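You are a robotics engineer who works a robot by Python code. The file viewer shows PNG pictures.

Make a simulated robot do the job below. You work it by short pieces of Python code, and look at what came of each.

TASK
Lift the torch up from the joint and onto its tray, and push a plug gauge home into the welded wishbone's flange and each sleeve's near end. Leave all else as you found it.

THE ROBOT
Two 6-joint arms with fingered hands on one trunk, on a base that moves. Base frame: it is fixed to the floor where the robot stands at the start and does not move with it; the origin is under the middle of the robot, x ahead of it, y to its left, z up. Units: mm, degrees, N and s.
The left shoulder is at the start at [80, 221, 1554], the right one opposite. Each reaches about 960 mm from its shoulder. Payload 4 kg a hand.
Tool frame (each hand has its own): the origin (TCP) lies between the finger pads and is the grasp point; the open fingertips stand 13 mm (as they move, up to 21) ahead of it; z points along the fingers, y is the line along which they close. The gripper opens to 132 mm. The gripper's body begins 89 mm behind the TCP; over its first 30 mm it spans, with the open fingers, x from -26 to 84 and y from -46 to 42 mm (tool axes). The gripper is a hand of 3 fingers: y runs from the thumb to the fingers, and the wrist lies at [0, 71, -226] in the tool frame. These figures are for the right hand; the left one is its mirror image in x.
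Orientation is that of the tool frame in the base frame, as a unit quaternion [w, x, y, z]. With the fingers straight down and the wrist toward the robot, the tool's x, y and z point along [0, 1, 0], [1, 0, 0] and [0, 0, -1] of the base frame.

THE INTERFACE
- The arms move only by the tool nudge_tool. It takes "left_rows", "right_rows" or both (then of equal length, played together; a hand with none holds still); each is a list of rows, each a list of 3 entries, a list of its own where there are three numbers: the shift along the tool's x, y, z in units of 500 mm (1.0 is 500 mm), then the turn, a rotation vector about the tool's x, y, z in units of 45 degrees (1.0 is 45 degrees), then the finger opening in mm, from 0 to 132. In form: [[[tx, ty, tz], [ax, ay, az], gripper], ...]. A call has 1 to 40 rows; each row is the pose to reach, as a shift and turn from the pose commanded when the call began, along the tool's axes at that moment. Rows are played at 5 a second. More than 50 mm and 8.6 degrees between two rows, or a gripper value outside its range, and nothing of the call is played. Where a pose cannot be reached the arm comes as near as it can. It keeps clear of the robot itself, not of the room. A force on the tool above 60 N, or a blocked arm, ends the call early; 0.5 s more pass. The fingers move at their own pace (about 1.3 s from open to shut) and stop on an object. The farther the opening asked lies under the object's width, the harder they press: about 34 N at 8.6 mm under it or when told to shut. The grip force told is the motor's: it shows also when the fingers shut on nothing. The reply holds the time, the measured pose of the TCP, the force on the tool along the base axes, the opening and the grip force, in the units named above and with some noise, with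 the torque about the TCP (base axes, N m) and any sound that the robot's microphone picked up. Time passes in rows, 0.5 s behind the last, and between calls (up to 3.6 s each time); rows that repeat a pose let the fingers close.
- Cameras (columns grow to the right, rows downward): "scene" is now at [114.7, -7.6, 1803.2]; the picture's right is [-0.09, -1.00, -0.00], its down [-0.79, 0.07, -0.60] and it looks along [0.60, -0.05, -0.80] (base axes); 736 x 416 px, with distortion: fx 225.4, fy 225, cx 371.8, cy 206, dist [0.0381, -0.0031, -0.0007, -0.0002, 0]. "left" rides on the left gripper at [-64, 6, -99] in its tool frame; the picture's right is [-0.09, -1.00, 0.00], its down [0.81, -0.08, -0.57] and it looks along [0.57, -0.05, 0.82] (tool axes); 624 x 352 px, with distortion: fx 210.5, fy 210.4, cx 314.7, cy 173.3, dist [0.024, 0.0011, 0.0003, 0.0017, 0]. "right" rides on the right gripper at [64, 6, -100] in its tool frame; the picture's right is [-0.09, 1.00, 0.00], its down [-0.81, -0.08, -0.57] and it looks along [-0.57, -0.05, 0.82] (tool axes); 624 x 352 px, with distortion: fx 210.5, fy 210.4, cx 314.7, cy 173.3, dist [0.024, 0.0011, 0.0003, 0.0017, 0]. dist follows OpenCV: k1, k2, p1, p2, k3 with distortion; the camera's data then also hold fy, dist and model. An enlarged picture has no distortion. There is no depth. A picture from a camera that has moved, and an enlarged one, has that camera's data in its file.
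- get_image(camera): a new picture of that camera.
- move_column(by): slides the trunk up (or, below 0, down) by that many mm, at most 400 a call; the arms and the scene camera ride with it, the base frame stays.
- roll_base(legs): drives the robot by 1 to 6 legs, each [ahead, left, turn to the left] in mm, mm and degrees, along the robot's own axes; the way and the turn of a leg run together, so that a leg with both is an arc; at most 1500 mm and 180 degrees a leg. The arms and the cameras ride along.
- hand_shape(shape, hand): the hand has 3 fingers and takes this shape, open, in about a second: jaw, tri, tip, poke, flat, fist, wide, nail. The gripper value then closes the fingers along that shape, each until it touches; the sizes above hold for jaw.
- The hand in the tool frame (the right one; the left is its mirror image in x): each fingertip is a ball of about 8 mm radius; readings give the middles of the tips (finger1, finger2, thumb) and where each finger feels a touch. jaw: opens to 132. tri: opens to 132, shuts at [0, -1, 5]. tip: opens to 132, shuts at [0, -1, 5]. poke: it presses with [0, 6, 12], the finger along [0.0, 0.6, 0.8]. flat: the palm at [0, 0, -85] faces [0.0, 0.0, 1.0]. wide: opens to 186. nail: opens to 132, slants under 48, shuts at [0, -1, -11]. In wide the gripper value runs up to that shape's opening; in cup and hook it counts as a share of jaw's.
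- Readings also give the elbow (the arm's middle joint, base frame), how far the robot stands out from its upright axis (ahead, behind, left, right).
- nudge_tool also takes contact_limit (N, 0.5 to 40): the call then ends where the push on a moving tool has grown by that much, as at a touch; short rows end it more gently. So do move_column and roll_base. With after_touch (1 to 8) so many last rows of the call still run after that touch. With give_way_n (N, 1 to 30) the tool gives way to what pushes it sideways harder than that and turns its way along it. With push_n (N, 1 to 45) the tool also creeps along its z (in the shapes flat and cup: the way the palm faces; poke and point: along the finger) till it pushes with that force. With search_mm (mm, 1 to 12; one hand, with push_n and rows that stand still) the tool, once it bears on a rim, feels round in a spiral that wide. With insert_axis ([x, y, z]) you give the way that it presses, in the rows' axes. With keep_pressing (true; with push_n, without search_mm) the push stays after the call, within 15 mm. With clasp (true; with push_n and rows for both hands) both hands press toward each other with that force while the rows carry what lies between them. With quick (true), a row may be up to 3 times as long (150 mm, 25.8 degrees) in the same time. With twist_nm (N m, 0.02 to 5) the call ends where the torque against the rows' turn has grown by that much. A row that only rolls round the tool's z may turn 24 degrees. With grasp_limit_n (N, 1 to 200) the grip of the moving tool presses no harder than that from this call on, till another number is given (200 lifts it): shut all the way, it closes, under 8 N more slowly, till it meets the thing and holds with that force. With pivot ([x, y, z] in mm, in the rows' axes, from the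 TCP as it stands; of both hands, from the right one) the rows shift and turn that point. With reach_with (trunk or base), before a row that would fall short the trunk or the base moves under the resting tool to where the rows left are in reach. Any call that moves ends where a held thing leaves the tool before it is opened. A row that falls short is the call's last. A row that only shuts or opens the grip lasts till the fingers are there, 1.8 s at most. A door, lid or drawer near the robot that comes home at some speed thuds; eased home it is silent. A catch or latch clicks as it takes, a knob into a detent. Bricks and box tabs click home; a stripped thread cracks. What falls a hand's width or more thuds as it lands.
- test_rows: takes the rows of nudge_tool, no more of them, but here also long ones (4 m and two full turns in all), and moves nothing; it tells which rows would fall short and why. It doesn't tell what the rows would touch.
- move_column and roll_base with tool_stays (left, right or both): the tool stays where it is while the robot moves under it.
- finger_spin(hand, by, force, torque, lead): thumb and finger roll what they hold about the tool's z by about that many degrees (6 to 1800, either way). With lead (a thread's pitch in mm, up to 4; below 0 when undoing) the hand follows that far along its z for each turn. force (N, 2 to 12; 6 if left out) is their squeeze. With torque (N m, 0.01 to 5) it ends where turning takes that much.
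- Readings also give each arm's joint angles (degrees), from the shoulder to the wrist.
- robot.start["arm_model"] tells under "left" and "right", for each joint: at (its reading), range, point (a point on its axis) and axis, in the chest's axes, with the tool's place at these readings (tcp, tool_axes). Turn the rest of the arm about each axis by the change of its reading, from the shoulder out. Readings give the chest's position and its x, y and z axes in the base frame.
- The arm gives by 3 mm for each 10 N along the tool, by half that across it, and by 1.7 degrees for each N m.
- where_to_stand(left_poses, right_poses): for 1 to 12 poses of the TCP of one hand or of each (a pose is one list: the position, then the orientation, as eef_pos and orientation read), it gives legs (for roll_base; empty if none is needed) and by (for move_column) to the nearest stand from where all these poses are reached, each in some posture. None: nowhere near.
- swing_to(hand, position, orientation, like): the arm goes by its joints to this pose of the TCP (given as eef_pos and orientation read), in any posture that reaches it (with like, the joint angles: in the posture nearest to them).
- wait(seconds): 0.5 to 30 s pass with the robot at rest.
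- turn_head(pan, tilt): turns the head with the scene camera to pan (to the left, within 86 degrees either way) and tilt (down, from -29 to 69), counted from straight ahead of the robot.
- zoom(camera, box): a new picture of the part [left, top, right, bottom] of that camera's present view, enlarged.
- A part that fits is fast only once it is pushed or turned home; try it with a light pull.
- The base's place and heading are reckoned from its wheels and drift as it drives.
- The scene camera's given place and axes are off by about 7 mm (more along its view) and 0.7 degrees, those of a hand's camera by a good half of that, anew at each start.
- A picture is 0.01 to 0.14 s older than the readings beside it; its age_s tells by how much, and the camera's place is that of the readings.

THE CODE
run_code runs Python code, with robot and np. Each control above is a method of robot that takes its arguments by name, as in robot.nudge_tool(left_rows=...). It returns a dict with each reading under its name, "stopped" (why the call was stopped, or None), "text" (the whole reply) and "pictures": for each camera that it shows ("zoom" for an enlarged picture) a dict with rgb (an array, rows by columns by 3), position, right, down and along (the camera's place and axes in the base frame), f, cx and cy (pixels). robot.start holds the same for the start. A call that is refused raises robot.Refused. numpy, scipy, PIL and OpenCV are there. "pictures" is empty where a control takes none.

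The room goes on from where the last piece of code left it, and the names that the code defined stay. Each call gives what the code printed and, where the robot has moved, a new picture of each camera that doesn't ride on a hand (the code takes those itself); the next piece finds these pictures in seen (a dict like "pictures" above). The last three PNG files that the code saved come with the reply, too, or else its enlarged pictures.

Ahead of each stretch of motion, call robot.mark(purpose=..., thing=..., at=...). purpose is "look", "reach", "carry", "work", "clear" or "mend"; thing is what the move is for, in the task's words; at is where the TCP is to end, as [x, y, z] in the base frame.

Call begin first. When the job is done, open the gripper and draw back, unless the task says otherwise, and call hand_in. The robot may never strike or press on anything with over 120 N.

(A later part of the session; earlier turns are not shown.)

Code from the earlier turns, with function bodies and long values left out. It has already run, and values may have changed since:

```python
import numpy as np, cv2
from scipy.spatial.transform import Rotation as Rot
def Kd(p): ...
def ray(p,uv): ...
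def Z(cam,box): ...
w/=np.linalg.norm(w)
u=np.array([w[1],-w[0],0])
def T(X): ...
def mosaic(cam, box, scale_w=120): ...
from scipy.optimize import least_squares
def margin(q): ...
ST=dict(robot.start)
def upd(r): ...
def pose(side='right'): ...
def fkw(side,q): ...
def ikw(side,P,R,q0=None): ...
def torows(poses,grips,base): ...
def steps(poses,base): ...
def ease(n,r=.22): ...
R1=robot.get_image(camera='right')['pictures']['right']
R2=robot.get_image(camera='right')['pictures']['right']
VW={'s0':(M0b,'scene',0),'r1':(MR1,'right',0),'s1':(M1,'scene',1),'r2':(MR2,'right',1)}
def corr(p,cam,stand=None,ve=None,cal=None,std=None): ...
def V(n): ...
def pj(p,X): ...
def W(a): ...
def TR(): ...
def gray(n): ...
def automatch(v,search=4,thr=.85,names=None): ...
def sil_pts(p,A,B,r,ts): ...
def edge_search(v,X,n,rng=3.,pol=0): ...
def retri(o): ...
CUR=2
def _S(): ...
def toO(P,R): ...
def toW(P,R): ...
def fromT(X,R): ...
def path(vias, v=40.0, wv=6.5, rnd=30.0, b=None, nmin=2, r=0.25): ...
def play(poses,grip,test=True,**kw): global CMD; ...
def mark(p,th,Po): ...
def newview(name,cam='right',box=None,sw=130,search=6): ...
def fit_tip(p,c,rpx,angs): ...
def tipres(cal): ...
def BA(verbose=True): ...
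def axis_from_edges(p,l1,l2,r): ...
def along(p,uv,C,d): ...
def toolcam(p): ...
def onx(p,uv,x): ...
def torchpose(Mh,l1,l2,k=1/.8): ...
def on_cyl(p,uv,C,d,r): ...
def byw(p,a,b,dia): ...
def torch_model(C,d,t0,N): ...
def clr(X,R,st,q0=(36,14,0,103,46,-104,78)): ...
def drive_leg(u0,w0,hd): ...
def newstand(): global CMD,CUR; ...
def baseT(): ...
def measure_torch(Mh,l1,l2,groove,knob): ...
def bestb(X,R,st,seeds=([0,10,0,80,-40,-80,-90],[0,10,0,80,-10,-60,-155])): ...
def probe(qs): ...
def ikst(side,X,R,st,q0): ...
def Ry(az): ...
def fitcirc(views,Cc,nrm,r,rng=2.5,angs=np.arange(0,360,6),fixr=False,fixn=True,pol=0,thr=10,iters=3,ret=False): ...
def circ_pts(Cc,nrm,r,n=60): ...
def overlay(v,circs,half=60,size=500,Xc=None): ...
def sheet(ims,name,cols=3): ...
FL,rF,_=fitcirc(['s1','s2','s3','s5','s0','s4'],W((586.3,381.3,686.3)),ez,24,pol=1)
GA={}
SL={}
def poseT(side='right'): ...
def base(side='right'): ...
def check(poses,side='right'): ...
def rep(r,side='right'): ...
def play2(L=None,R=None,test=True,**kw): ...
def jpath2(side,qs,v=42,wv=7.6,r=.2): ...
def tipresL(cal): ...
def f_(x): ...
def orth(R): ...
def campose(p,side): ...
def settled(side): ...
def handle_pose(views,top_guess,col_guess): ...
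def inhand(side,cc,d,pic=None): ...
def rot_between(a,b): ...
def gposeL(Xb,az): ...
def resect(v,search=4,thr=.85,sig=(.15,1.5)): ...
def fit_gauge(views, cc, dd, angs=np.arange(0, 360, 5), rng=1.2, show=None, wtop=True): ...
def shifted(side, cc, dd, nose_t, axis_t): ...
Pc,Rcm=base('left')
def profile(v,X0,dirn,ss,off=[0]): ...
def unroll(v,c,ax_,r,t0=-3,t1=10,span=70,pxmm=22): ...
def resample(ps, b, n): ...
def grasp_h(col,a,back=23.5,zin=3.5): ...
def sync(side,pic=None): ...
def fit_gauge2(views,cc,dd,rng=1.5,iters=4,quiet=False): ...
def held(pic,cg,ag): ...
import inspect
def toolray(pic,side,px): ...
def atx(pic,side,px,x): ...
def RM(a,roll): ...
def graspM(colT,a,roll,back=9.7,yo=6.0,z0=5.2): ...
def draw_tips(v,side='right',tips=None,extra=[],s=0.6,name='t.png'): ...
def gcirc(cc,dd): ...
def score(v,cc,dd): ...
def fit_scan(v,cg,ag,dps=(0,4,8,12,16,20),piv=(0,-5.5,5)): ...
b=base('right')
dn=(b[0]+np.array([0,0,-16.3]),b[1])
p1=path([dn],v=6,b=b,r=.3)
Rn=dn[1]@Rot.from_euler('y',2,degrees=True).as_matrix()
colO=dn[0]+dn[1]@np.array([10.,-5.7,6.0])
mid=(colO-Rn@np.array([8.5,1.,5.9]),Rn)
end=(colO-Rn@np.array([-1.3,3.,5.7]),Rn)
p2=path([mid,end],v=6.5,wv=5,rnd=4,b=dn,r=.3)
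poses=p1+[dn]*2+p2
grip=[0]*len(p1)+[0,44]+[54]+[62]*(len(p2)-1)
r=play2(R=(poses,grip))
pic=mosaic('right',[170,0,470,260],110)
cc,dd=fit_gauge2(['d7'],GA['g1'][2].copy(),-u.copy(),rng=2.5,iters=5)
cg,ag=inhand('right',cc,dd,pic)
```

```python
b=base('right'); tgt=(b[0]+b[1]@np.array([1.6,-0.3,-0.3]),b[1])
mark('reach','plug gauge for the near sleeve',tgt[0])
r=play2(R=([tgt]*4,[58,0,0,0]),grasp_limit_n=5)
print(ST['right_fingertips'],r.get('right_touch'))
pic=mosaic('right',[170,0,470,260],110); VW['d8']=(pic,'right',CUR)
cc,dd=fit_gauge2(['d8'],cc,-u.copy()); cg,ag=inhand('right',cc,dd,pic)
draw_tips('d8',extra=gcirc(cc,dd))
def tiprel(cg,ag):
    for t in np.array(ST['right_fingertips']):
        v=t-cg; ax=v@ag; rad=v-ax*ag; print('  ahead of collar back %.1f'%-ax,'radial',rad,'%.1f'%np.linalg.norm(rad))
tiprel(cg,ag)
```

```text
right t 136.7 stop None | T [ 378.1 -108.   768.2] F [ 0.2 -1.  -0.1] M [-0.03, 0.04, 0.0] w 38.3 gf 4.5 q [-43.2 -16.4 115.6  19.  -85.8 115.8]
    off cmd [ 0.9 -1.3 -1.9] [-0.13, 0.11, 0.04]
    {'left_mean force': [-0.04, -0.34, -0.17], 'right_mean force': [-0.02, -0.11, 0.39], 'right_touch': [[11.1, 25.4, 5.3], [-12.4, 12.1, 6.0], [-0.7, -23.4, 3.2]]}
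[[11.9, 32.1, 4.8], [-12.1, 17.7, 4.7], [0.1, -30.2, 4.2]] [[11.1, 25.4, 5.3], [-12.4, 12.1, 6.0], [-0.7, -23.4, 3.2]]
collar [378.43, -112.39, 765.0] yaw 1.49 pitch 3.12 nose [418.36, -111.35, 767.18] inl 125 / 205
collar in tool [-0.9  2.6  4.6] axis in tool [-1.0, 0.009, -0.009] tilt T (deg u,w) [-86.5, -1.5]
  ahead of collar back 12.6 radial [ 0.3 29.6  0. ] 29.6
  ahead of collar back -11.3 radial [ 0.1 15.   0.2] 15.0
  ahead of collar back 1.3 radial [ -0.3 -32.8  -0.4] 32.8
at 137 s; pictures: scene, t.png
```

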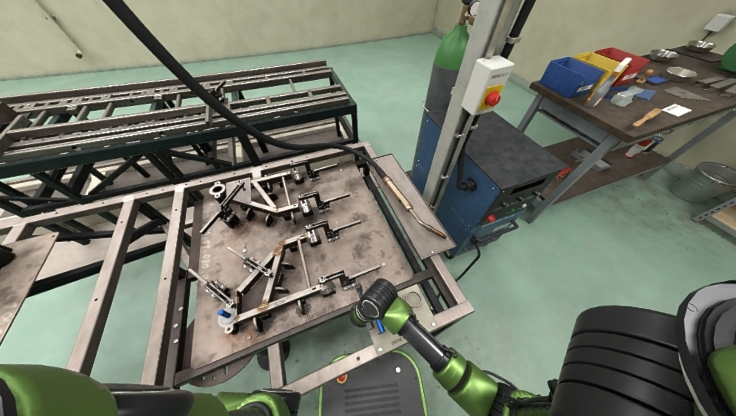

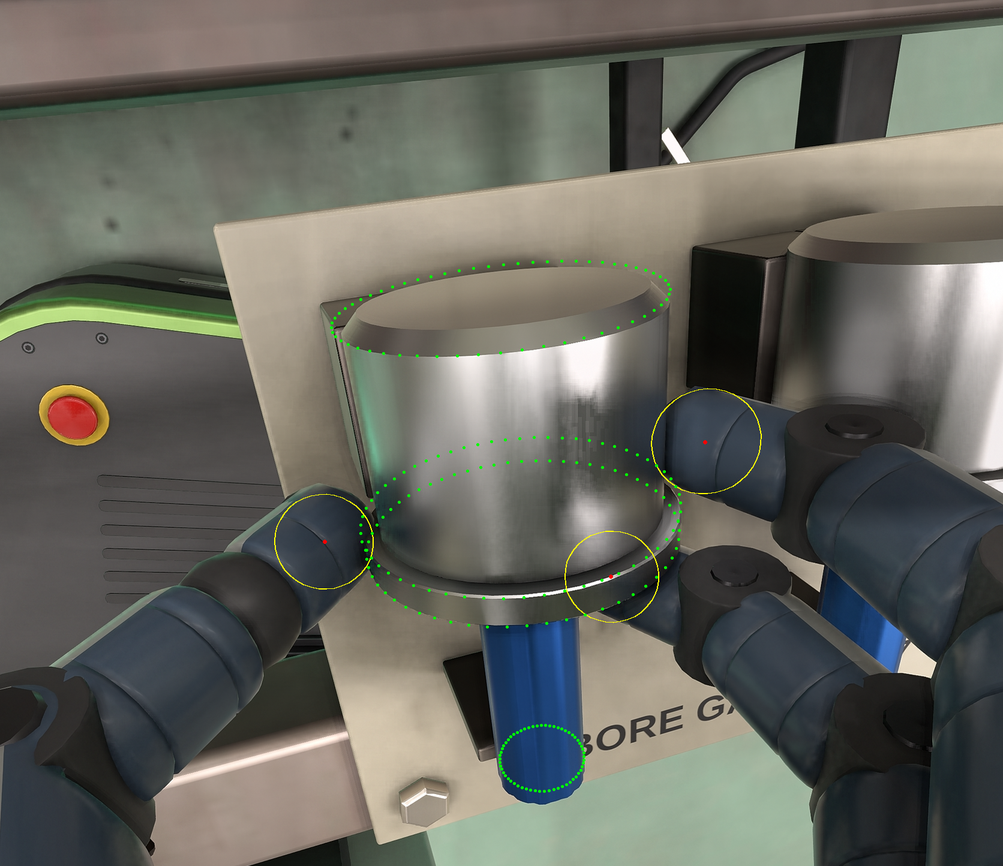

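```python
p=V('d8'); c0=W(np.array([375.7,-112.0,763.8])); d0=-u.copy()
ex=gcirc(c0,d0)+[(c0-d0*40,d0,19.8)]
draw_tips('d8',extra=ex,s=0.8)
```

```text
at 137 s; pictures: t.png
```

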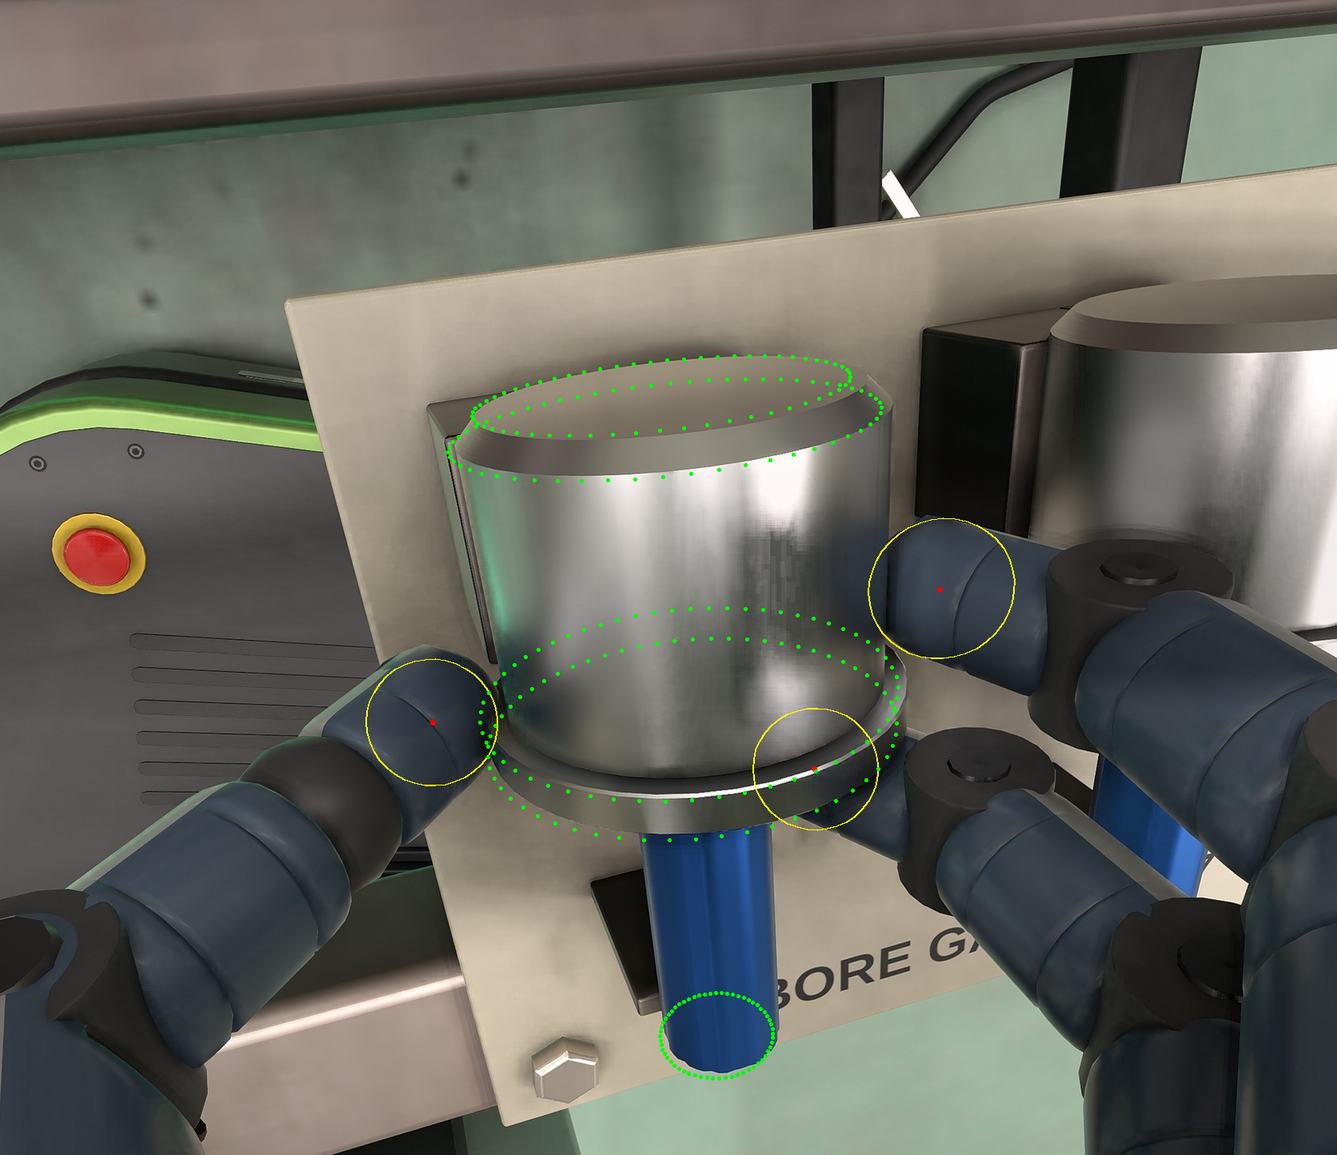

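```python
DIM=dict(tc=4.9,th=36.8,tn=40.,rn=20.,te=55.,rh=22.95,rc=25.66,rs=8.85)
def gfeat(p,cc,dd,D,side_ok=True):
    # returns points X, search directions n (3D), and ids; sampled by fixed parameters
    X=[];N=[];I=[]
    def arc(i,t,rr,angs):
        Cc=cc+dd*t; o=p['position']-Cc; o-=dd*(o@dd); o/=np.linalg.norm(o); n2=np.cross(dd,o)
        for a in np.radians(angs):
            n=np.cos(a)*o+np.sin(a)*n2; Xp=Cc+rr*n; tg=np.cross(dd,n); vw=Xp-p['position']; s=np.cross(tg,vw); X.append(Xp); N.append(s/np.linalg.norm(s)); I.append(i)
    arc(0,0,D['rc'],np.linspace(-72,72,30)); arc(1,-D['tc'],D['rc'],np.linspace(-72,72,30)); arc(2,-D['th'],D['rh'],np.linspace(-72,72,30))
    arc(3,-D['tn'],D['rn'],np.linspace(-80,80,24)); arc(4,-D['tn'],D['rn'],np.linspace(100,260,24)); arc(5,D['te'],D['rs'],np.linspace(-70,70,16))
    for i,(t0,t1,rr,n_) in enumerate([(-35,-10,D['rh'],16),(22,52,D['rs'],20)]):
        for Xp,n in sil_pts(p,cc+dd*t0,cc+dd*t1,rr,np.linspace(0,1,n_)): X.append(Xp);N.append(n);I.append(6+i)
    return np.array(X),np.array(N),np.array(I)
def gobs(v,cc,dd,D,rng,skip=()):
    p=V(v); X,N,I=gfeat(p,cc,dd,D); out=[]
    for k in range(len(X)):
        if I[k] in skip: continue
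        e=edge_search(v,X[k],N[k],rng)
        if e and e[1]>3:
            a,b_=pj(p,np.array([X[k],X[k]+N[k]])); nn=(b_-a); sc=np.linalg.norm(nn); out.append((k,e[0],nn/sc/sc))
    return np.array([o[0] for o in out]),np.array([o[1] for o in out]),np.array([o[2] for o in out])
def gres(p,cc,dd,D,ob):
    X,_,_=gfeat(p,cc,dd,D); return ((pj(p,X[ob[0]])-ob[1])*ob[2]).sum(1)
def fit3(v,cc,dd,rngs=(1.5,1.,.6,.4),level=False,skip=(),quiet=False):
    p=V(v)
    for rng in rngs:
        ob=gobs(v,cc,dd,DIM,rng,skip); e1=np.cross(dd,[0,0,1.]); e1/=np.linalg.norm(e1); e2=np.cross(dd,e1)
        def un(x): n=dd+x[3]*e1+(0 if level else x[4])*e2; return cc+x[:3],n/np.linalg.norm(n)
        s_=least_squares(lambda x:gres(p,*un(x),DIM,ob),np.zeros(5),loss='cauchy',f_scale=.1*max(1,rng),x_scale=[1,1,1,.02,.02]); cc,dd=un(s_.x)
    f=-TR().T@dd; inl=int((np.abs(s_.fun)<.15).sum())
    if not quiet: print(v,'collar',np.round(T(cc),2).tolist(),'yaw %.2f pitch %.2f'%(np.degrees(np.arctan2(f[1],f[0])),np.degrees(np.arcsin(f[2]))),'nose',np.round(T(cc-dd*40),2).tolist(),'inl',inl,'/',len(s_.fun))
    return cc,dd,inl
vs=['d3','d4','d7','d8']; st={}
for v in vs: st[v]=fit3(v,W(np.array([376.1,-112.2,763.6])),-u.copy(),level=True)[:2]
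keys=['tc','th','tn','rn','te','rc','rs']
for it,rng in enumerate((1.,.6,.4)):
    obs={v:gobs(v,*st[v],DIM,rng) for v in vs}; ps={v:V(v) for v in vs}
    def un(x):
        D=dict(DIM); 
        for i,k in enumerate(keys): D[k]=DIM[k]+x[i]
        S2={}
        for j,v in enumerate(vs):
            y=x[7+4*j:11+4*j]; n=st[v][1]+y[3]*w; S2[v]=(st[v][0]+y[:3],n/np.linalg.norm(n))
        return D,S2
    def f_(x):
        D,S2=un(x); return np.concatenate([gres(ps[v],*S2[v],D,obs[v]) for v in vs])
    s_=least_squares(f_,np.zeros(7+16),loss='cauchy',f_scale=.1); D,st=un(s_.x); DIM.update(D)
    print({k:round(x,2) for k,x in DIM.items()},(np.abs(s_.fun)<.15).sum(),len(s_.fun))
for v in vs: cc,dd,_=fit3(v,*st[v],rngs=(.6,.4))
cg,ag=inhand('right',cc,dd,VW['d8'][0]); tiprel(cg,ag)
```

```text
d3 collar [379.69, -113.53, 1531.73] yaw 0.19 pitch 0.00 nose [419.69, -113.39, 1531.73] inl 26 / 26
d4 collar [377.0, -112.54, 1530.13] yaw -0.17 pitch 0.00 nose [417.0, -112.66, 1530.13] inl 41 / 41
d7 collar [380.89, -114.48, 1534.49] yaw -1.08 pitch 0.00 nose [420.88, -115.23, 1534.49] inl 14 / 14
d8 collar [381.66, -114.74, 1535.82] yaw 0.74 pitch 0.00 nose [421.66, -114.22, 1535.82] inl 23 / 23
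{'tc': np.float64(4.92), 'th': np.float64(36.56), 'tn': np.float64(39.62), 'rn': np.float64(19.71), 'te': np.float64(54.53), 'rh': 22.95, 'rc': np.float64(25.44), 'rs': np.float64(8.87)} 103 254
{'tc': np.float64(4.92), 'th': np.float64(36.57), 'tn': np.float64(39.66), 'rn': np.float64(19.72), 'te': np.float64(54.35), 'rh': 22.95, 'rc': np.float64(25.52), 'rs': np.float64(8.86)} 158 193
{'tc': np.float64(4.92), 'th': np.float64(36.59), 'tn': np.float64(39.67), 'rn': np.float64(19.72), 'te': np.float64(54.32), 'rh': 22.95, 'rc': np.float64(25.54), 'rs': np.float64(8.87)} 116 116
d3 collar [377.51, -112.65, 1527.48] yaw 0.20 pitch -0.12 nose [417.51, -112.51, 1527.39] inl 23 / 23
d4 collar [374.61, -111.46, 1525.38] yaw 0.19 pitch -0.06 nose [414.61, -111.33, 1525.33] inl 45 / 45
d7 collar [380.69, -114.21, 1533.73] yaw -1.32 pitch 0.14 nose [420.68, -115.13, 1533.83] inl 21 / 21
d8 collar [382.07, -114.34, 1535.43] yaw 0.67 pitch 0.12 nose [422.06, -113.88, 1535.51] inl 31 / 31
collar in tool [ 425.8  337.3 -670.8] axis in tool [-0.998, 0.01, -0.063] tilt T (deg u,w) [-89.3, -0.7]
  ahead of collar back -367.1 radial [ -47.6 -309.   698.9] 765.6
  ahead of collar back -390.9 radial [ -47.8 -323.6  700.3] 773.0
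  ahead of collar back -378.3 radial [ -48.2 -371.4  699. ] 793.0
at 137 s; pictures: none, as the robot has not moved
```

```python
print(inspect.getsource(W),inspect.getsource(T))
import types
used=set()
def names(co):
    s=set(co.co_names)
    for c in co.co_consts:
        if isinstance(c,types.CodeType): s|=names(c)
    return s
G_=globals()
for f in [T,W,TR,toW,toO,fromT,pose,poseT,settled,campose,corr,V,pj,ray,play2,torows,path,ease,check,ikw,fkw,margin,steps,rep,upd,mosaic,Z,Kd,_S,newstand,baseT,drive_leg,resect,automatch,fitcirc,circ_pts,shifted,rot_between,ikst,jpath2,resample,fit_gauge]:
    used|={n for n in names(f.__code__) if n in G_ and not callable(G_[n]) and not isinstance(G_[n],types.ModuleType)}
print(sorted(used))
print(c0)
```

```text
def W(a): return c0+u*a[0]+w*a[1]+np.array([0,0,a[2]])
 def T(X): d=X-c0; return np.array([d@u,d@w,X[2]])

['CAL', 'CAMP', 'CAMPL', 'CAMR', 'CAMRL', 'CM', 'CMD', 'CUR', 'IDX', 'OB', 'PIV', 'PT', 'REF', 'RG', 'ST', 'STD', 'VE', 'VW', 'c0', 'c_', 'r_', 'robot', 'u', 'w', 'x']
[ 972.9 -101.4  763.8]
at 137 s; pictures: none, as the robot has not moved
```

```python
c0=c0-375.7*u+112.0*w-np.array([0,0,763.8]); C0_SAVE=c0.copy(); U_SAVE=u.copy(); W_SAVE=w.copy()
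print(c0,T(SL['s1'][0]),T(SL['s2'][0]),T(FL),T(GA['g1'][2]))
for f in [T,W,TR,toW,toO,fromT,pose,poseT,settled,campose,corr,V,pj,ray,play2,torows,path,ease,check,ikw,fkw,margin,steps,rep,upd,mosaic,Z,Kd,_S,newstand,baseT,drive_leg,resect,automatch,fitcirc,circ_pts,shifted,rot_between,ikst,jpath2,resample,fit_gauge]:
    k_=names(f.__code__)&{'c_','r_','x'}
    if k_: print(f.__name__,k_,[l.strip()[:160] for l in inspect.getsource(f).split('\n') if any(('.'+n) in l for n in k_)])
DIM=dict(tc=4.9,th=36.8,tn=40.,rn=20.,te=55.,rh=22.95,rc=25.66,rs=8.85)
st={}
for v in vs: st[v]=fit3(v,W(np.array([376.1,-112.2,763.6])),-u.copy(),level=True)[:2]
for it,rng in enumerate((1.,.6,.4)):
    obs={v:gobs(v,*st[v],DIM,rng) for v in vs}; ps={v:V(v) for v in vs}
    s_=least_squares(f_,np.zeros(7+16),loss='cauchy',f_scale=.1); D,st=un(s_.x); DIM.update(D)
    print({k:round(float(x),2) for k,x in DIM.items()},(np.abs(s_.fun)<.15).sum(),len(s_.fun))
for v in vs: cc,dd,_=fit3(v,*st[v],rngs=(.6,.4))
cg,ag=inhand('right',cc,dd,VW['d8'][0]); tiprel(cg,ag)
```

```text
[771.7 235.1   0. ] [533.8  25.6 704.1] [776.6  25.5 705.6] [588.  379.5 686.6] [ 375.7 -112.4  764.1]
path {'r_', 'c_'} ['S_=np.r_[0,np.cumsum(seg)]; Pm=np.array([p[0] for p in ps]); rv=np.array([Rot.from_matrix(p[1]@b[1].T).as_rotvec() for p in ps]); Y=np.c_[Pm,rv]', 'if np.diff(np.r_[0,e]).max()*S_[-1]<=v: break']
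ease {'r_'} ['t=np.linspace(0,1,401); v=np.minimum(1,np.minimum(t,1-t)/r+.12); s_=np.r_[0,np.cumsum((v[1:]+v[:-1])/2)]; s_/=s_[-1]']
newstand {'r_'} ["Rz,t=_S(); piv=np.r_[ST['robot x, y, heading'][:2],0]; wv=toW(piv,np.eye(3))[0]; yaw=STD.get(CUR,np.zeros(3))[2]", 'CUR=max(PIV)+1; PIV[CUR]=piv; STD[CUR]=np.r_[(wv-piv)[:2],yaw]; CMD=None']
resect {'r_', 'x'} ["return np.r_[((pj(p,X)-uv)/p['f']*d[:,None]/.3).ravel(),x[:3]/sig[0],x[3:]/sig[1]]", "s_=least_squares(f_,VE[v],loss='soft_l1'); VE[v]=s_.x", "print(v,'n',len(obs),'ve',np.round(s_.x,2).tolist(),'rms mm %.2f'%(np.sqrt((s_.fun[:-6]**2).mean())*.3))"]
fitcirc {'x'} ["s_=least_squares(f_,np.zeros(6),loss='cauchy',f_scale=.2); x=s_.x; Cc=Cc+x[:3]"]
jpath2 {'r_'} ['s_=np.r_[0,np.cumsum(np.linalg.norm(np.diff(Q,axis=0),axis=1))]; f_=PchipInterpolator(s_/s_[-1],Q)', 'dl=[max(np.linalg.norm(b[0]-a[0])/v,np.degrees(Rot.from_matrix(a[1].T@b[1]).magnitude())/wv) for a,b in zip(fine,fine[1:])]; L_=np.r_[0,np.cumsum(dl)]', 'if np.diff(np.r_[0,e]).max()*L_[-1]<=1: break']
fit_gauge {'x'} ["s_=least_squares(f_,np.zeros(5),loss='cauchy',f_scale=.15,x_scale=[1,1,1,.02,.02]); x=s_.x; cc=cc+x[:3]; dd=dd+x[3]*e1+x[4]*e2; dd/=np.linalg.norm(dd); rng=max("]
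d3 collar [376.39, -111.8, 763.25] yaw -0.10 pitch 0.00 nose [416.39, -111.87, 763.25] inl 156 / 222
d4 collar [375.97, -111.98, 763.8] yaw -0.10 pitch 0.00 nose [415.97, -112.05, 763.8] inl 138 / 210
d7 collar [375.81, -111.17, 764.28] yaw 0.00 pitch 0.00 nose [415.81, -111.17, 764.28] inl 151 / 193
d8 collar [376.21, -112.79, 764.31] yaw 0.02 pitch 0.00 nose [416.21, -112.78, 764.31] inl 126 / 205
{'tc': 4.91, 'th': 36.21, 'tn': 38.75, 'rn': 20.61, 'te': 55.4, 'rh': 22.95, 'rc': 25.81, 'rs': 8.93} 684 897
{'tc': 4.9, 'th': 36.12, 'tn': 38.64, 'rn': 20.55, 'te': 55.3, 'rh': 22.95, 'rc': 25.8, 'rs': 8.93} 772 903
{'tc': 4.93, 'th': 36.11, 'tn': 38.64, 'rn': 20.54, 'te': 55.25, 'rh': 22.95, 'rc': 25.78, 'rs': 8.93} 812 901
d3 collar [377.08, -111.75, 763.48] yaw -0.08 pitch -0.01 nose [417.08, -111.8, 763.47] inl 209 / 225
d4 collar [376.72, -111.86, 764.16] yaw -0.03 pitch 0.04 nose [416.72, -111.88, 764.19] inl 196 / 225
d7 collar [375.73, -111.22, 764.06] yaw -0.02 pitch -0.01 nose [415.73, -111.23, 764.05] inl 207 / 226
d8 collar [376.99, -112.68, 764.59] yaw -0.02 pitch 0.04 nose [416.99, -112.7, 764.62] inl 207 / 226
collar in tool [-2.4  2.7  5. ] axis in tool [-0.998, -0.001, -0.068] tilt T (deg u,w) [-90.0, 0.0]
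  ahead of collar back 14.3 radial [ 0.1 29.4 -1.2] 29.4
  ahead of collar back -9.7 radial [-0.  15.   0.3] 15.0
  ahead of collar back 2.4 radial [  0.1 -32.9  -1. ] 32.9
at 137 s; pictures: none, as the robot has not moved
```

```python
cgN,agN=cg.copy(),ag.copy()
def gcirc(cc,dd): return [(cc,dd,DIM['rc']),(cc-dd*DIM['tc'],dd,DIM['rc']),(cc-dd*DIM['th'],dd,DIM['rh']),(cc-dd*DIM['tn'],dd,DIM['rn']),(cc+dd*DIM['te'],dd,DIM['rs'])]
def fit_scan(v,cg,ag,dps=(0,2,4,7,10),piv=None):
    pic=VW[v][0]; Pw,Rw=toW(*campose(pic,'right')); piv=np.array([0,cg[1],5.]) if piv is None else piv; res=[]
    for dp in dps:
        Rp=Rot.from_euler('y',-dp,degrees=True).as_matrix()
        try: res.append(fit3(v,Pw+Rw@(piv+Rp@(cg-piv)),Rw@Rp@ag,rngs=(2,1.3,.8,.5,.4),quiet=True))
        except Exception as e: pass
    print([a[2] for a in res]); c2,d2,_=max(res,key=lambda a:a[2]); return fit3(v,c2,d2,rngs=(.4,))[:2]
b=base('right'); up=(b[0]+np.array([0,0,18.]),b[1])
poses=[b]*4+path([up],v=6,b=b,r=.3)
mark('carry','plug gauge for the near sleeve',up[0])
r=play2(R=(poses,[0]*len(poses)),grasp_limit_n=200)
print(ST['right_fingertips'],r.get('right_touch'))
pic=mosaic('right',[170,0,470,260],110); VW['d9']=(pic,'right',CUR)
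cc,dd=fit_scan('d9',cg,ag); cg,ag=inhand('right',cc,dd,pic); tiprel(cg,ag)
draw_tips('d9',extra=gcirc(cc,dd))
```

```text
right t 138.8 stop None | T [ 378.7 -108.8  786.9] F [-0.1  0.1 -5.6] M [0.05, 0.03, 0.0] w 36.9 gf 33.8 q [-43.  -16.2 118.6  19.1 -88.8 116.7]
    off cmd [ 1.5 -2.2 -1.2] [-0.01, 0.14, -0.06]
    {'right_touch': [[10.2, 26.3, 5.6], [-11.7, 13.1, 5.3], [-0.7, -21.5, 3.1]]}
[[12.1, 30.8, 5.3], [-12.0, 16.2, 5.3], [-0.8, -28.7, 3.3]] [[10.2, 26.3, 5.6], [-11.7, 13.1, 5.3], [-0.7, -21.5, 3.1]]
[211, 211, 211, 92, 109]
d9 collar [377.46, -113.2, 783.41] yaw -0.13 pitch -1.14 nose [417.45, -113.28, 782.61] inl 211 / 225
collar in tool [-2.4  3.4  4.6] axis in tool [-0.996, 0.001, -0.089] tilt T (deg u,w) [-88.9, 0.1]
  ahead of collar back 14.5 radial [ 0.1 27.4 -0.6] 27.4
  ahead of collar back -9.5 radial [-0.1 12.8  1.6] 12.9
  ahead of collar back 1.5 radial [  0.1 -32.1  -1.4] 32.1
at 139 s; pictures: scene, t.png
```

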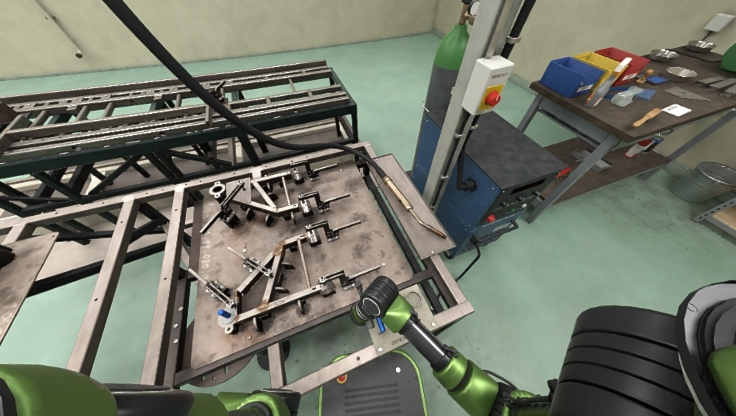

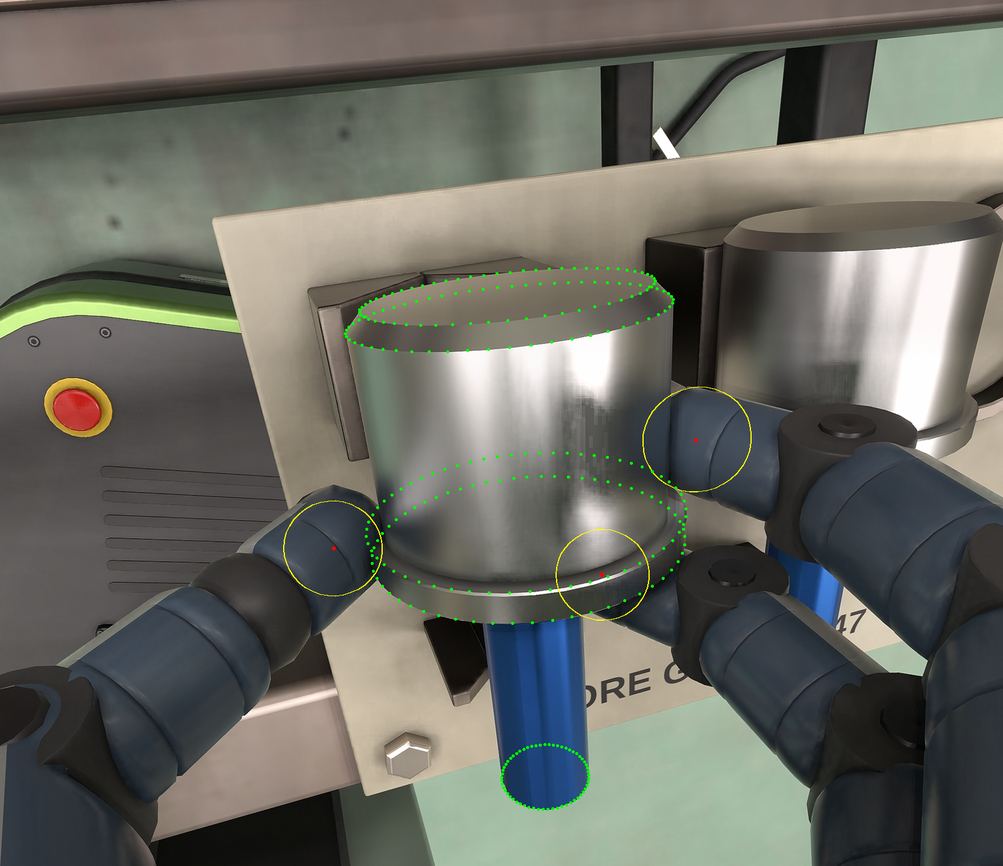

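```python
def hand_for(colT,Rt,cg,ag,axisT=(1,0,0)):
    # hand pose (T frame) nearest to Rt that puts the held gauge's collar at colT with its nose along axisT
    R=rot_between(-(Rt@ag),np.array(axisT,float)/np.linalg.norm(axisT))@Rt
    return np.array(colT,float)-R@cg,R
NS=np.array([533.8,25.6,704.5])
b=base('right'); Pc,Rc=toW(*b); Pm,Rm=toW(*campose(pic,'right')); off=TR().T@(Pm-Pc); print('measured - cmd',off)
X1,R1=hand_for([390,-98,797],RM(5,15),cg,ag); X2,R2=hand_for([455,8,775],RM(5,4),cg,ag); X3,R3=hand_for(NS+[-38.6-16,0,6],RM(5,0),cg,ag); X4,R4=hand_for(NS+[-38.6-13,0,0],RM(5,0),cg,ag)
poses=path([fromT(X-off,R) for X,R in ((X1,R1),(X2,R2),(X3,R3),(X4,R4))],v=26,wv=5,rnd=22,b=b,r=.3)
check(poses,'right')
for P,R in poses:
    Pw,Rw=toW(P,R); print(T(Pw+Rw@cg)+off)
mark('carry','plug gauge for the near sleeve',poses[-1][0])
r=play2(R=(poses,[0]*len(poses)))
pic=mosaic('right',[170,0,470,260],110); VW['e1']=(pic,'right',CUR)
cc,dd=fit_scan('e1',cg,ag,dps=(0,2,4)); cg,ag=inhand('right',cc,dd,pic); tiprel(cg,ag)
draw_tips('e1',extra=gcirc(cc,dd)+[(W(NS),u,25.8),(W(NS),u,23.5)],s=.8)
```

```text
Traceback (most recent call last):
  File "code115", line 6, in <module>
    b=base('right'); Pc,Rc=toW(*b); Pm,Rm=toW(*campose(pic,'right')); off=TR().T@(Pm-Pc); print('measured - cmd',off)
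                                               ~~~~~~~^^^^^^^^^^^^^
  File "code75", line 5, in campose
    cp,cr=(CAMP,CAMR) if side=='right' else (CAMPL,CAMRL); R=orth(Rc(p))@cr.T; return p['position']-R@cp,R
                                                                  ~~^^^
TypeError: 'numpy.ndarray' object is not callable
at 139 s; pictures: none, as the robot has not moved
```

```python
import linecache,re
found=[]
for k,vv in list(linecache.cache.items()):
    if str(k).startswith('code') and len(vv)>2:
        for l in vv[2]:
            if re.match(r'\s*def (Rc|Pc|Pm|Rm|off|sp|score|names|used|un|f_|st|ex|mid|end|up|dn|tgt|obs|ps|keys|vs|atx|pl|pr|D|p|p1|p2)\(',l) or re.match(r'(Rc|Rm|Pm)\s*=\s*lambda',l): found.append((k,l.rstrip()[:170]))
for f in found:
    if 'f_(' not in f[1]: print(f)
```

```text
('code4', "def Rc(p): return np.array([p['right'],p['down'],p['along']],float).T")
('code97', 'def atx(pic,side,px,x):')
('code105', 'def score(v,cc,dd):')
('code111', '        def un(x): n=dd+x[3]*e1+(0 if level else x[4])*e2; return cc+x[:3],n/np.linalg.norm(n)')
('code111', '    def un(x):')
('code112', 'def names(co):')
at 139 s; pictures: none, as the robot has not moved
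```

```python
def Rc(p): return np.array([p['right'],p['down'],p['along']],float).T
SAFE={k:v for k,v in globals().items() if isinstance(v,types.FunctionType)}
def guard():
    g=globals()
    for k,v in SAFE.items():
        if not isinstance(g.get(k),types.FunctionType): g[k]=v; print('restored',k)
    assert np.allclose(c0,C0_SAVE) and np.allclose(u,U_SAVE) and np.allclose(w,W_SAVE)
def cmdoff(pic,side='right'):
    return TR().T@(toW(*campose(pic,side))[0]-toW(*base(side))[0])
b=base('right'); off=cmdoff(pic); print('measured - cmd',off)
X1,R1=hand_for([390,-98,797],RM(5,15),cg,ag); X2,R2=hand_for([455,8,775],RM(5,4),cg,ag); X3,R3=hand_for(NS+[-38.6-17,0,6],RM(5,0),cg,ag); X4,R4=hand_for(NS+[-38.6-13,0,0],RM(5,0),cg,ag)
poses=path([fromT(X-off,R) for X,R in ((X1,R1),(X2,R2),(X3,R3),(X4,R4))],v=26,wv=5,rnd=22,b=b,r=.3)
check(poses,'right')
for P,R in poses:
    Pw,Rw=toW(P,R); print(T(Pw+Rw@cg)+off)
guard()
mark('carry','plug gauge for the near sleeve',poses[-1][0])
r=play2(R=(poses,[0]*len(poses)))
pic=mosaic('right',[170,0,470,260],110); VW['e1']=(pic,'right',CUR)
cc,dd=fit_scan('e1',cg,ag,dps=(0,2,4)); cg,ag=inhand('right',cc,dd,pic); tiprel(cg,ag)
draw_tips('e1',extra=gcirc(cc,dd)+[(W(NS),u,25.8),(W(NS),u,23.5)],s=.8)
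```

```text
measured - cmd [ 2.3 -2.  -1.2]
rows 12 steps [24.6  2.2] ik err 0.0 min margin 26 [-43.  -15.3 118.3  19.5 -88.9 116.7] last [-45.3   2.9  84.8  35.4 -66.3 108.8]
[ 380.8 -109.1  787. ]
[ 387.7 -100.1  792.2]
[398.2 -84.6 793.8]
[410.9 -64.  789.9]
[423.7 -43.1 785.6]
[436.4 -22.3 781.3]
[448.9  -2.4 775.8]
[459.2  10.8 762. ]
[467.5  17.5 740.2]
[474.3  22.3 721.9]
[478.9  25.3 709.9]
[482.2  25.6 704.5]
right t 141.7 stop None | T [483.1  30.1 709.4] F [ 0.5 -0.1 -6.4] M [0.0, 0.06, 0.01] w 36.9 gf 34.0 q [-45.5   2.5  85.5  35.4 -66.3 109.1]
    off cmd [ 1.3 -0.8 -1.1] [0.34, 0.07, -0.05]
    {'right_touch': [[10.9, 25.8, 4.8], [-12.0, 12.5, 4.3], [0.2, -22.0, 2.9]]}
[201, 201, 201]
e1 collar [480.58, 26.8, 703.24] yaw 0.03 pitch -0.88 nose [520.57, 26.83, 702.63] inl 202 / 226
collar in tool [-2.4  3.5  4.8] axis in tool [-0.995, 0.001, -0.102] tilt T (deg u,w) [-89.1, -0.0]
  ahead of collar back 14.5 radial [ 0.1 27.3 -1. ] 27.3
  ahead of collar back -9.3 radial [-0.1 14.4  1.2] 14.4
  ahead of collar back 2.5 radial [  0.1 -30.1  -1.5] 30.2
at 142 s; pictures: scene, t.png
```

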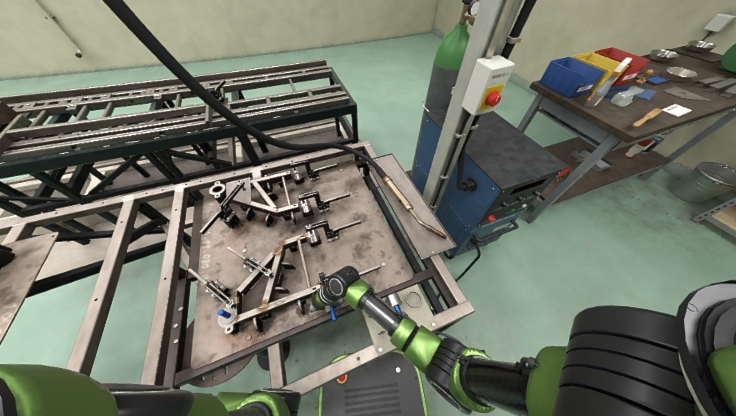

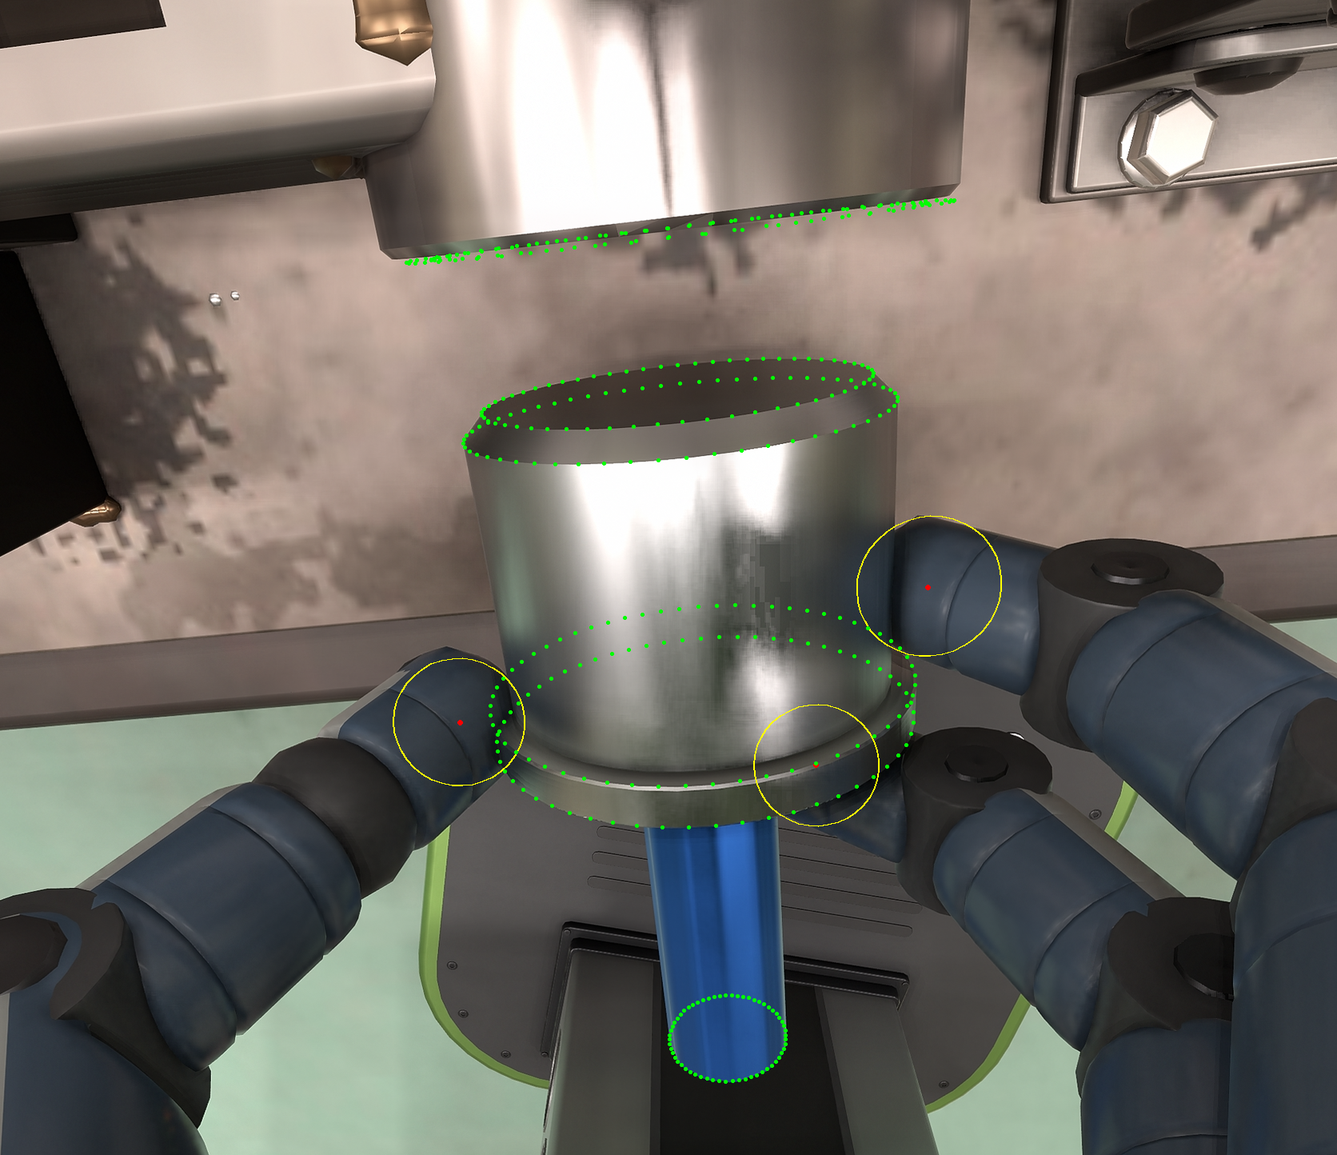

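```python
guard()
def fit_sleeve(v,M,rs=27.2,tl=(2,8),tr=(2,16),rng=2.):
    p=V(v); M=np.array(M,float)
    for rng in (rng,1.,.6):
        ob=[]
        for sg,(t0,t1) in ((0,tl),(1,tr)):
            pts=sil_pts(p,W(M+[t0,0,0]),W(M+[t1,0,0]),rs,np.linspace(0,1,14))
            for X,n in pts:
                if (n@w>0)==(sg==0):
                    e=edge_search(v,X,n,rng)
                    if e: ob.append((sg,*ray(p,e[0])))
        O=np.array([o[1] for o in ob]); Dv=np.array([o[2] for o in ob]); nn=np.cross(Dv,u); nn/=np.linalg.norm(nn,axis=1)[:,None]
        s_=least_squares(lambda x:np.abs(((O-W([M[0],x[0],M[2]]))*nn).sum(1))-x[1],[M[1],rs],loss='cauchy',f_scale=.08); M[1],rs=s_.x
    print(v,'w %.2f r %.2f at z %.1f'%(M[1],rs,M[2]),'inl',(np.abs(s_.fun)<.12).sum(),len(s_.fun),np.round(s_.fun,2).tolist()); return M,rs
for z in (703.,704.3,705.6): M_,rs_=fit_sleeve('e1',[534.1,26.5,z])
# mouth plane
p=V('e1')
for px in [(400,258),(500,244),(850,204),(945,194)]:
    o,dv=ray(p,np.array(px)/.8); print([np.round(T(o+dv*(z-o[2])/dv[2]),1).tolist() for z in (704.3,728)])
ims=[overlay(v,[(W(np.array([534.2,26.4,704.3])),u,26.2),(W(np.array([534.2,26.4,704.3])),u,23.5)],half=36,size=520) for v in ['s_sl']]
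for v in VW:
    if v[0] in 'sr' and v!='s_sl':
        q=pj(V(v),W(NS))[0]; H_,W2=VW[v][0]['rgb'].shape[:2]; d_=(W(NS)-V(v)['position'])
        if 0<q[0]<W2 and 0<q[1]<H_ and d_@V(v)['along']>0: print(v,T(V(v)['position']),'mm/px %.2f'%(np.linalg.norm(d_)/V(v)['f']))
```

```text
e1 w 26.49 r 27.44 at z 703.0 inl 22 25 [0.02, 0.0, 0.02, 0.0, 0.0, 0.0, 0.0, 0.0, 0.0, 0.0, 0.0, -0.31, -0.44, -0.5, 0.0, -0.0, -0.0, -0.0, -0.0, 0.0, -0.0, -0.0, -0.0, -0.0, -0.0]
e1 w 26.49 r 27.12 at z 704.3 inl 22 25 [-0.0, -0.0, -0.0, -0.0, -0.0, -0.0, -0.0, -0.0, -0.0, -0.0, 0.06, -0.37, -0.47, 0.52, 0.0, 0.0, 0.0, 0.0, -0.02, 0.0, 0.0, -0.02, 0.0, 0.0, 0.0]
e1 w 26.49 r 26.78 at z 705.6 inl 21 25 [0.01, -0.01, 0.01, -0.01, -0.01, -0.01, -0.01, -0.01, -0.01, -0.01, 0.42, 0.5, -0.49, 0.51, -0.0, -0.0, 0.0, -0.0, -0.0, -0.0, 0.0, -0.0, -0.0, -0.0, -0.0]
[[534.2, 52.7, 704.3], [534.5, 46.9, 728.0]]
[[534.4, 42.7, 704.3], [534.6, 39.1, 728.0]]
[[534.4, 8.8, 704.3], [534.6, 12.7, 728.0]]
[[534.3, -0.1, 704.3], [534.6, 5.8, 728.0]]
s0 [-339.7 -619.  1800.8] mm/px 1.02
r1 [ 122.3 -656.9 1291.5] mm/px 0.98
s1 [ 119.4    2.5 1800.6] mm/px 0.78
r2 [ 435.7 -335.8 1291.2] mm/px 0.64
s2 [ 207.8  387.5 1571.6] mm/px 0.66
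s3 [ 209.2  388.3 1571.6] mm/px 0.66
s4 [ 121.1  -91.9 1739.2] mm/px 0.87
r5 [ 584.6 -235.8 1114.9] mm/px 0.73
r6 [ 592.9 -255.3 1048.6] mm/px 0.44
s5 [ 218.8  -28.8 1604. ] mm/px 0.57
r7 [ 416.8 -490.2 1048.2] mm/px 0.62
at 142 s; pictures: none, as the robot has not moved
```

```python
NS=np.array([534.3,26.5,704.6]); TN=DIM['tn']
def shift2(cc,dd,noseT,axisT=(1,0,0),side='right'):
    Pc_,Rc_=toW(*base(side)); at=-TR()@(np.array(axisT,float)/np.linalg.norm(axisT)); Rd=rot_between(dd,at); nose=cc-dd*TN
    return toO(W(noseT)+Rd@(Pc_-nose),Rd@Rc_)
poses=[shift2(cc,dd,NS+[x_,0,dz]) for x_,dz in [(-11,-.8),(-6,0),(-1,0),(4,0),(9,0),(14,0),(17,0),(20,0)]]
check(poses,'right')
mark('work','plug gauge into the near sleeve',poses[-1][0])
r=play2(R=(poses,[0]*len(poses)),contact_limit=11)
print(r['text'].split('\n')[0],ST['right_fingertips'])
pic=mosaic('right',[170,0,470,260],110); VW['e2']=(pic,'right',CUR)
cc,dd=held(pic,cg,ag); cc,dd,_=fit3('e2',cc,dd,skip=(2,3,4,6)); cg,ag=inhand('right',cc,dd,pic); tiprel(cg,ag)
draw_tips('e2',extra=gcirc(cc,dd)+[(W(NS),u,26.2)],s=.8)
```

```text
rows 8 steps [5.1 0.9] ik err 0.0 min margin 49 [-43.2   7.1  80.1  36.  -66.4 106.2] last [-43.2   7.1  80.1  36.  -66.4 106.2]
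right t 143.6 stop stopped in row 7 (right hand): the force on the tool changed by as much as was asked; the commanded pose now lies on the row's line, as far along as the tool got | T [501.4  29.9 709.8] F [ 0.3  0.4 -5.5] M [-0.01, 0.04, 0.0] w 35.8 gf 34.2 q [-44.4   4.3  83.2  35.6 -65.9 107.5]
    {'right_touch': [[11.2, 26.0, 4.9], [-11.8, 13.3, 5.9], [0.5, -21.8, 2.5]], 'stopped in row 7 (right hand)': "the force on the tool changed by as much as was asked; the commanded pose now lies on the row's line, as far along as the tool got"}
t: 143.6 [[12.1, 30.8, 5.3], [-12.3, 17.3, 6.2], [0.2, -26.6, 3.6]]
e2 collar [500.39, 25.94, 702.67] yaw -0.03 pitch 4.45 nose [540.27, 25.92, 705.77] inl 100 / 114
collar in tool [-2.5  3.4  5.4] axis in tool [-1.0, 0.002, -0.027] tilt T (deg u,w) [-85.6, 0.0]
  ahead of collar back 14.5 radial [ 0.1 27.4 -0.5] 27.4
  ahead of collar back -9.8 radial [-0.  13.9  1.1] 13.9
  ahead of collar back 2.7 radial [ -0.  -30.   -1.9] 30.1
at 144 s; pictures: scene, t.png
```

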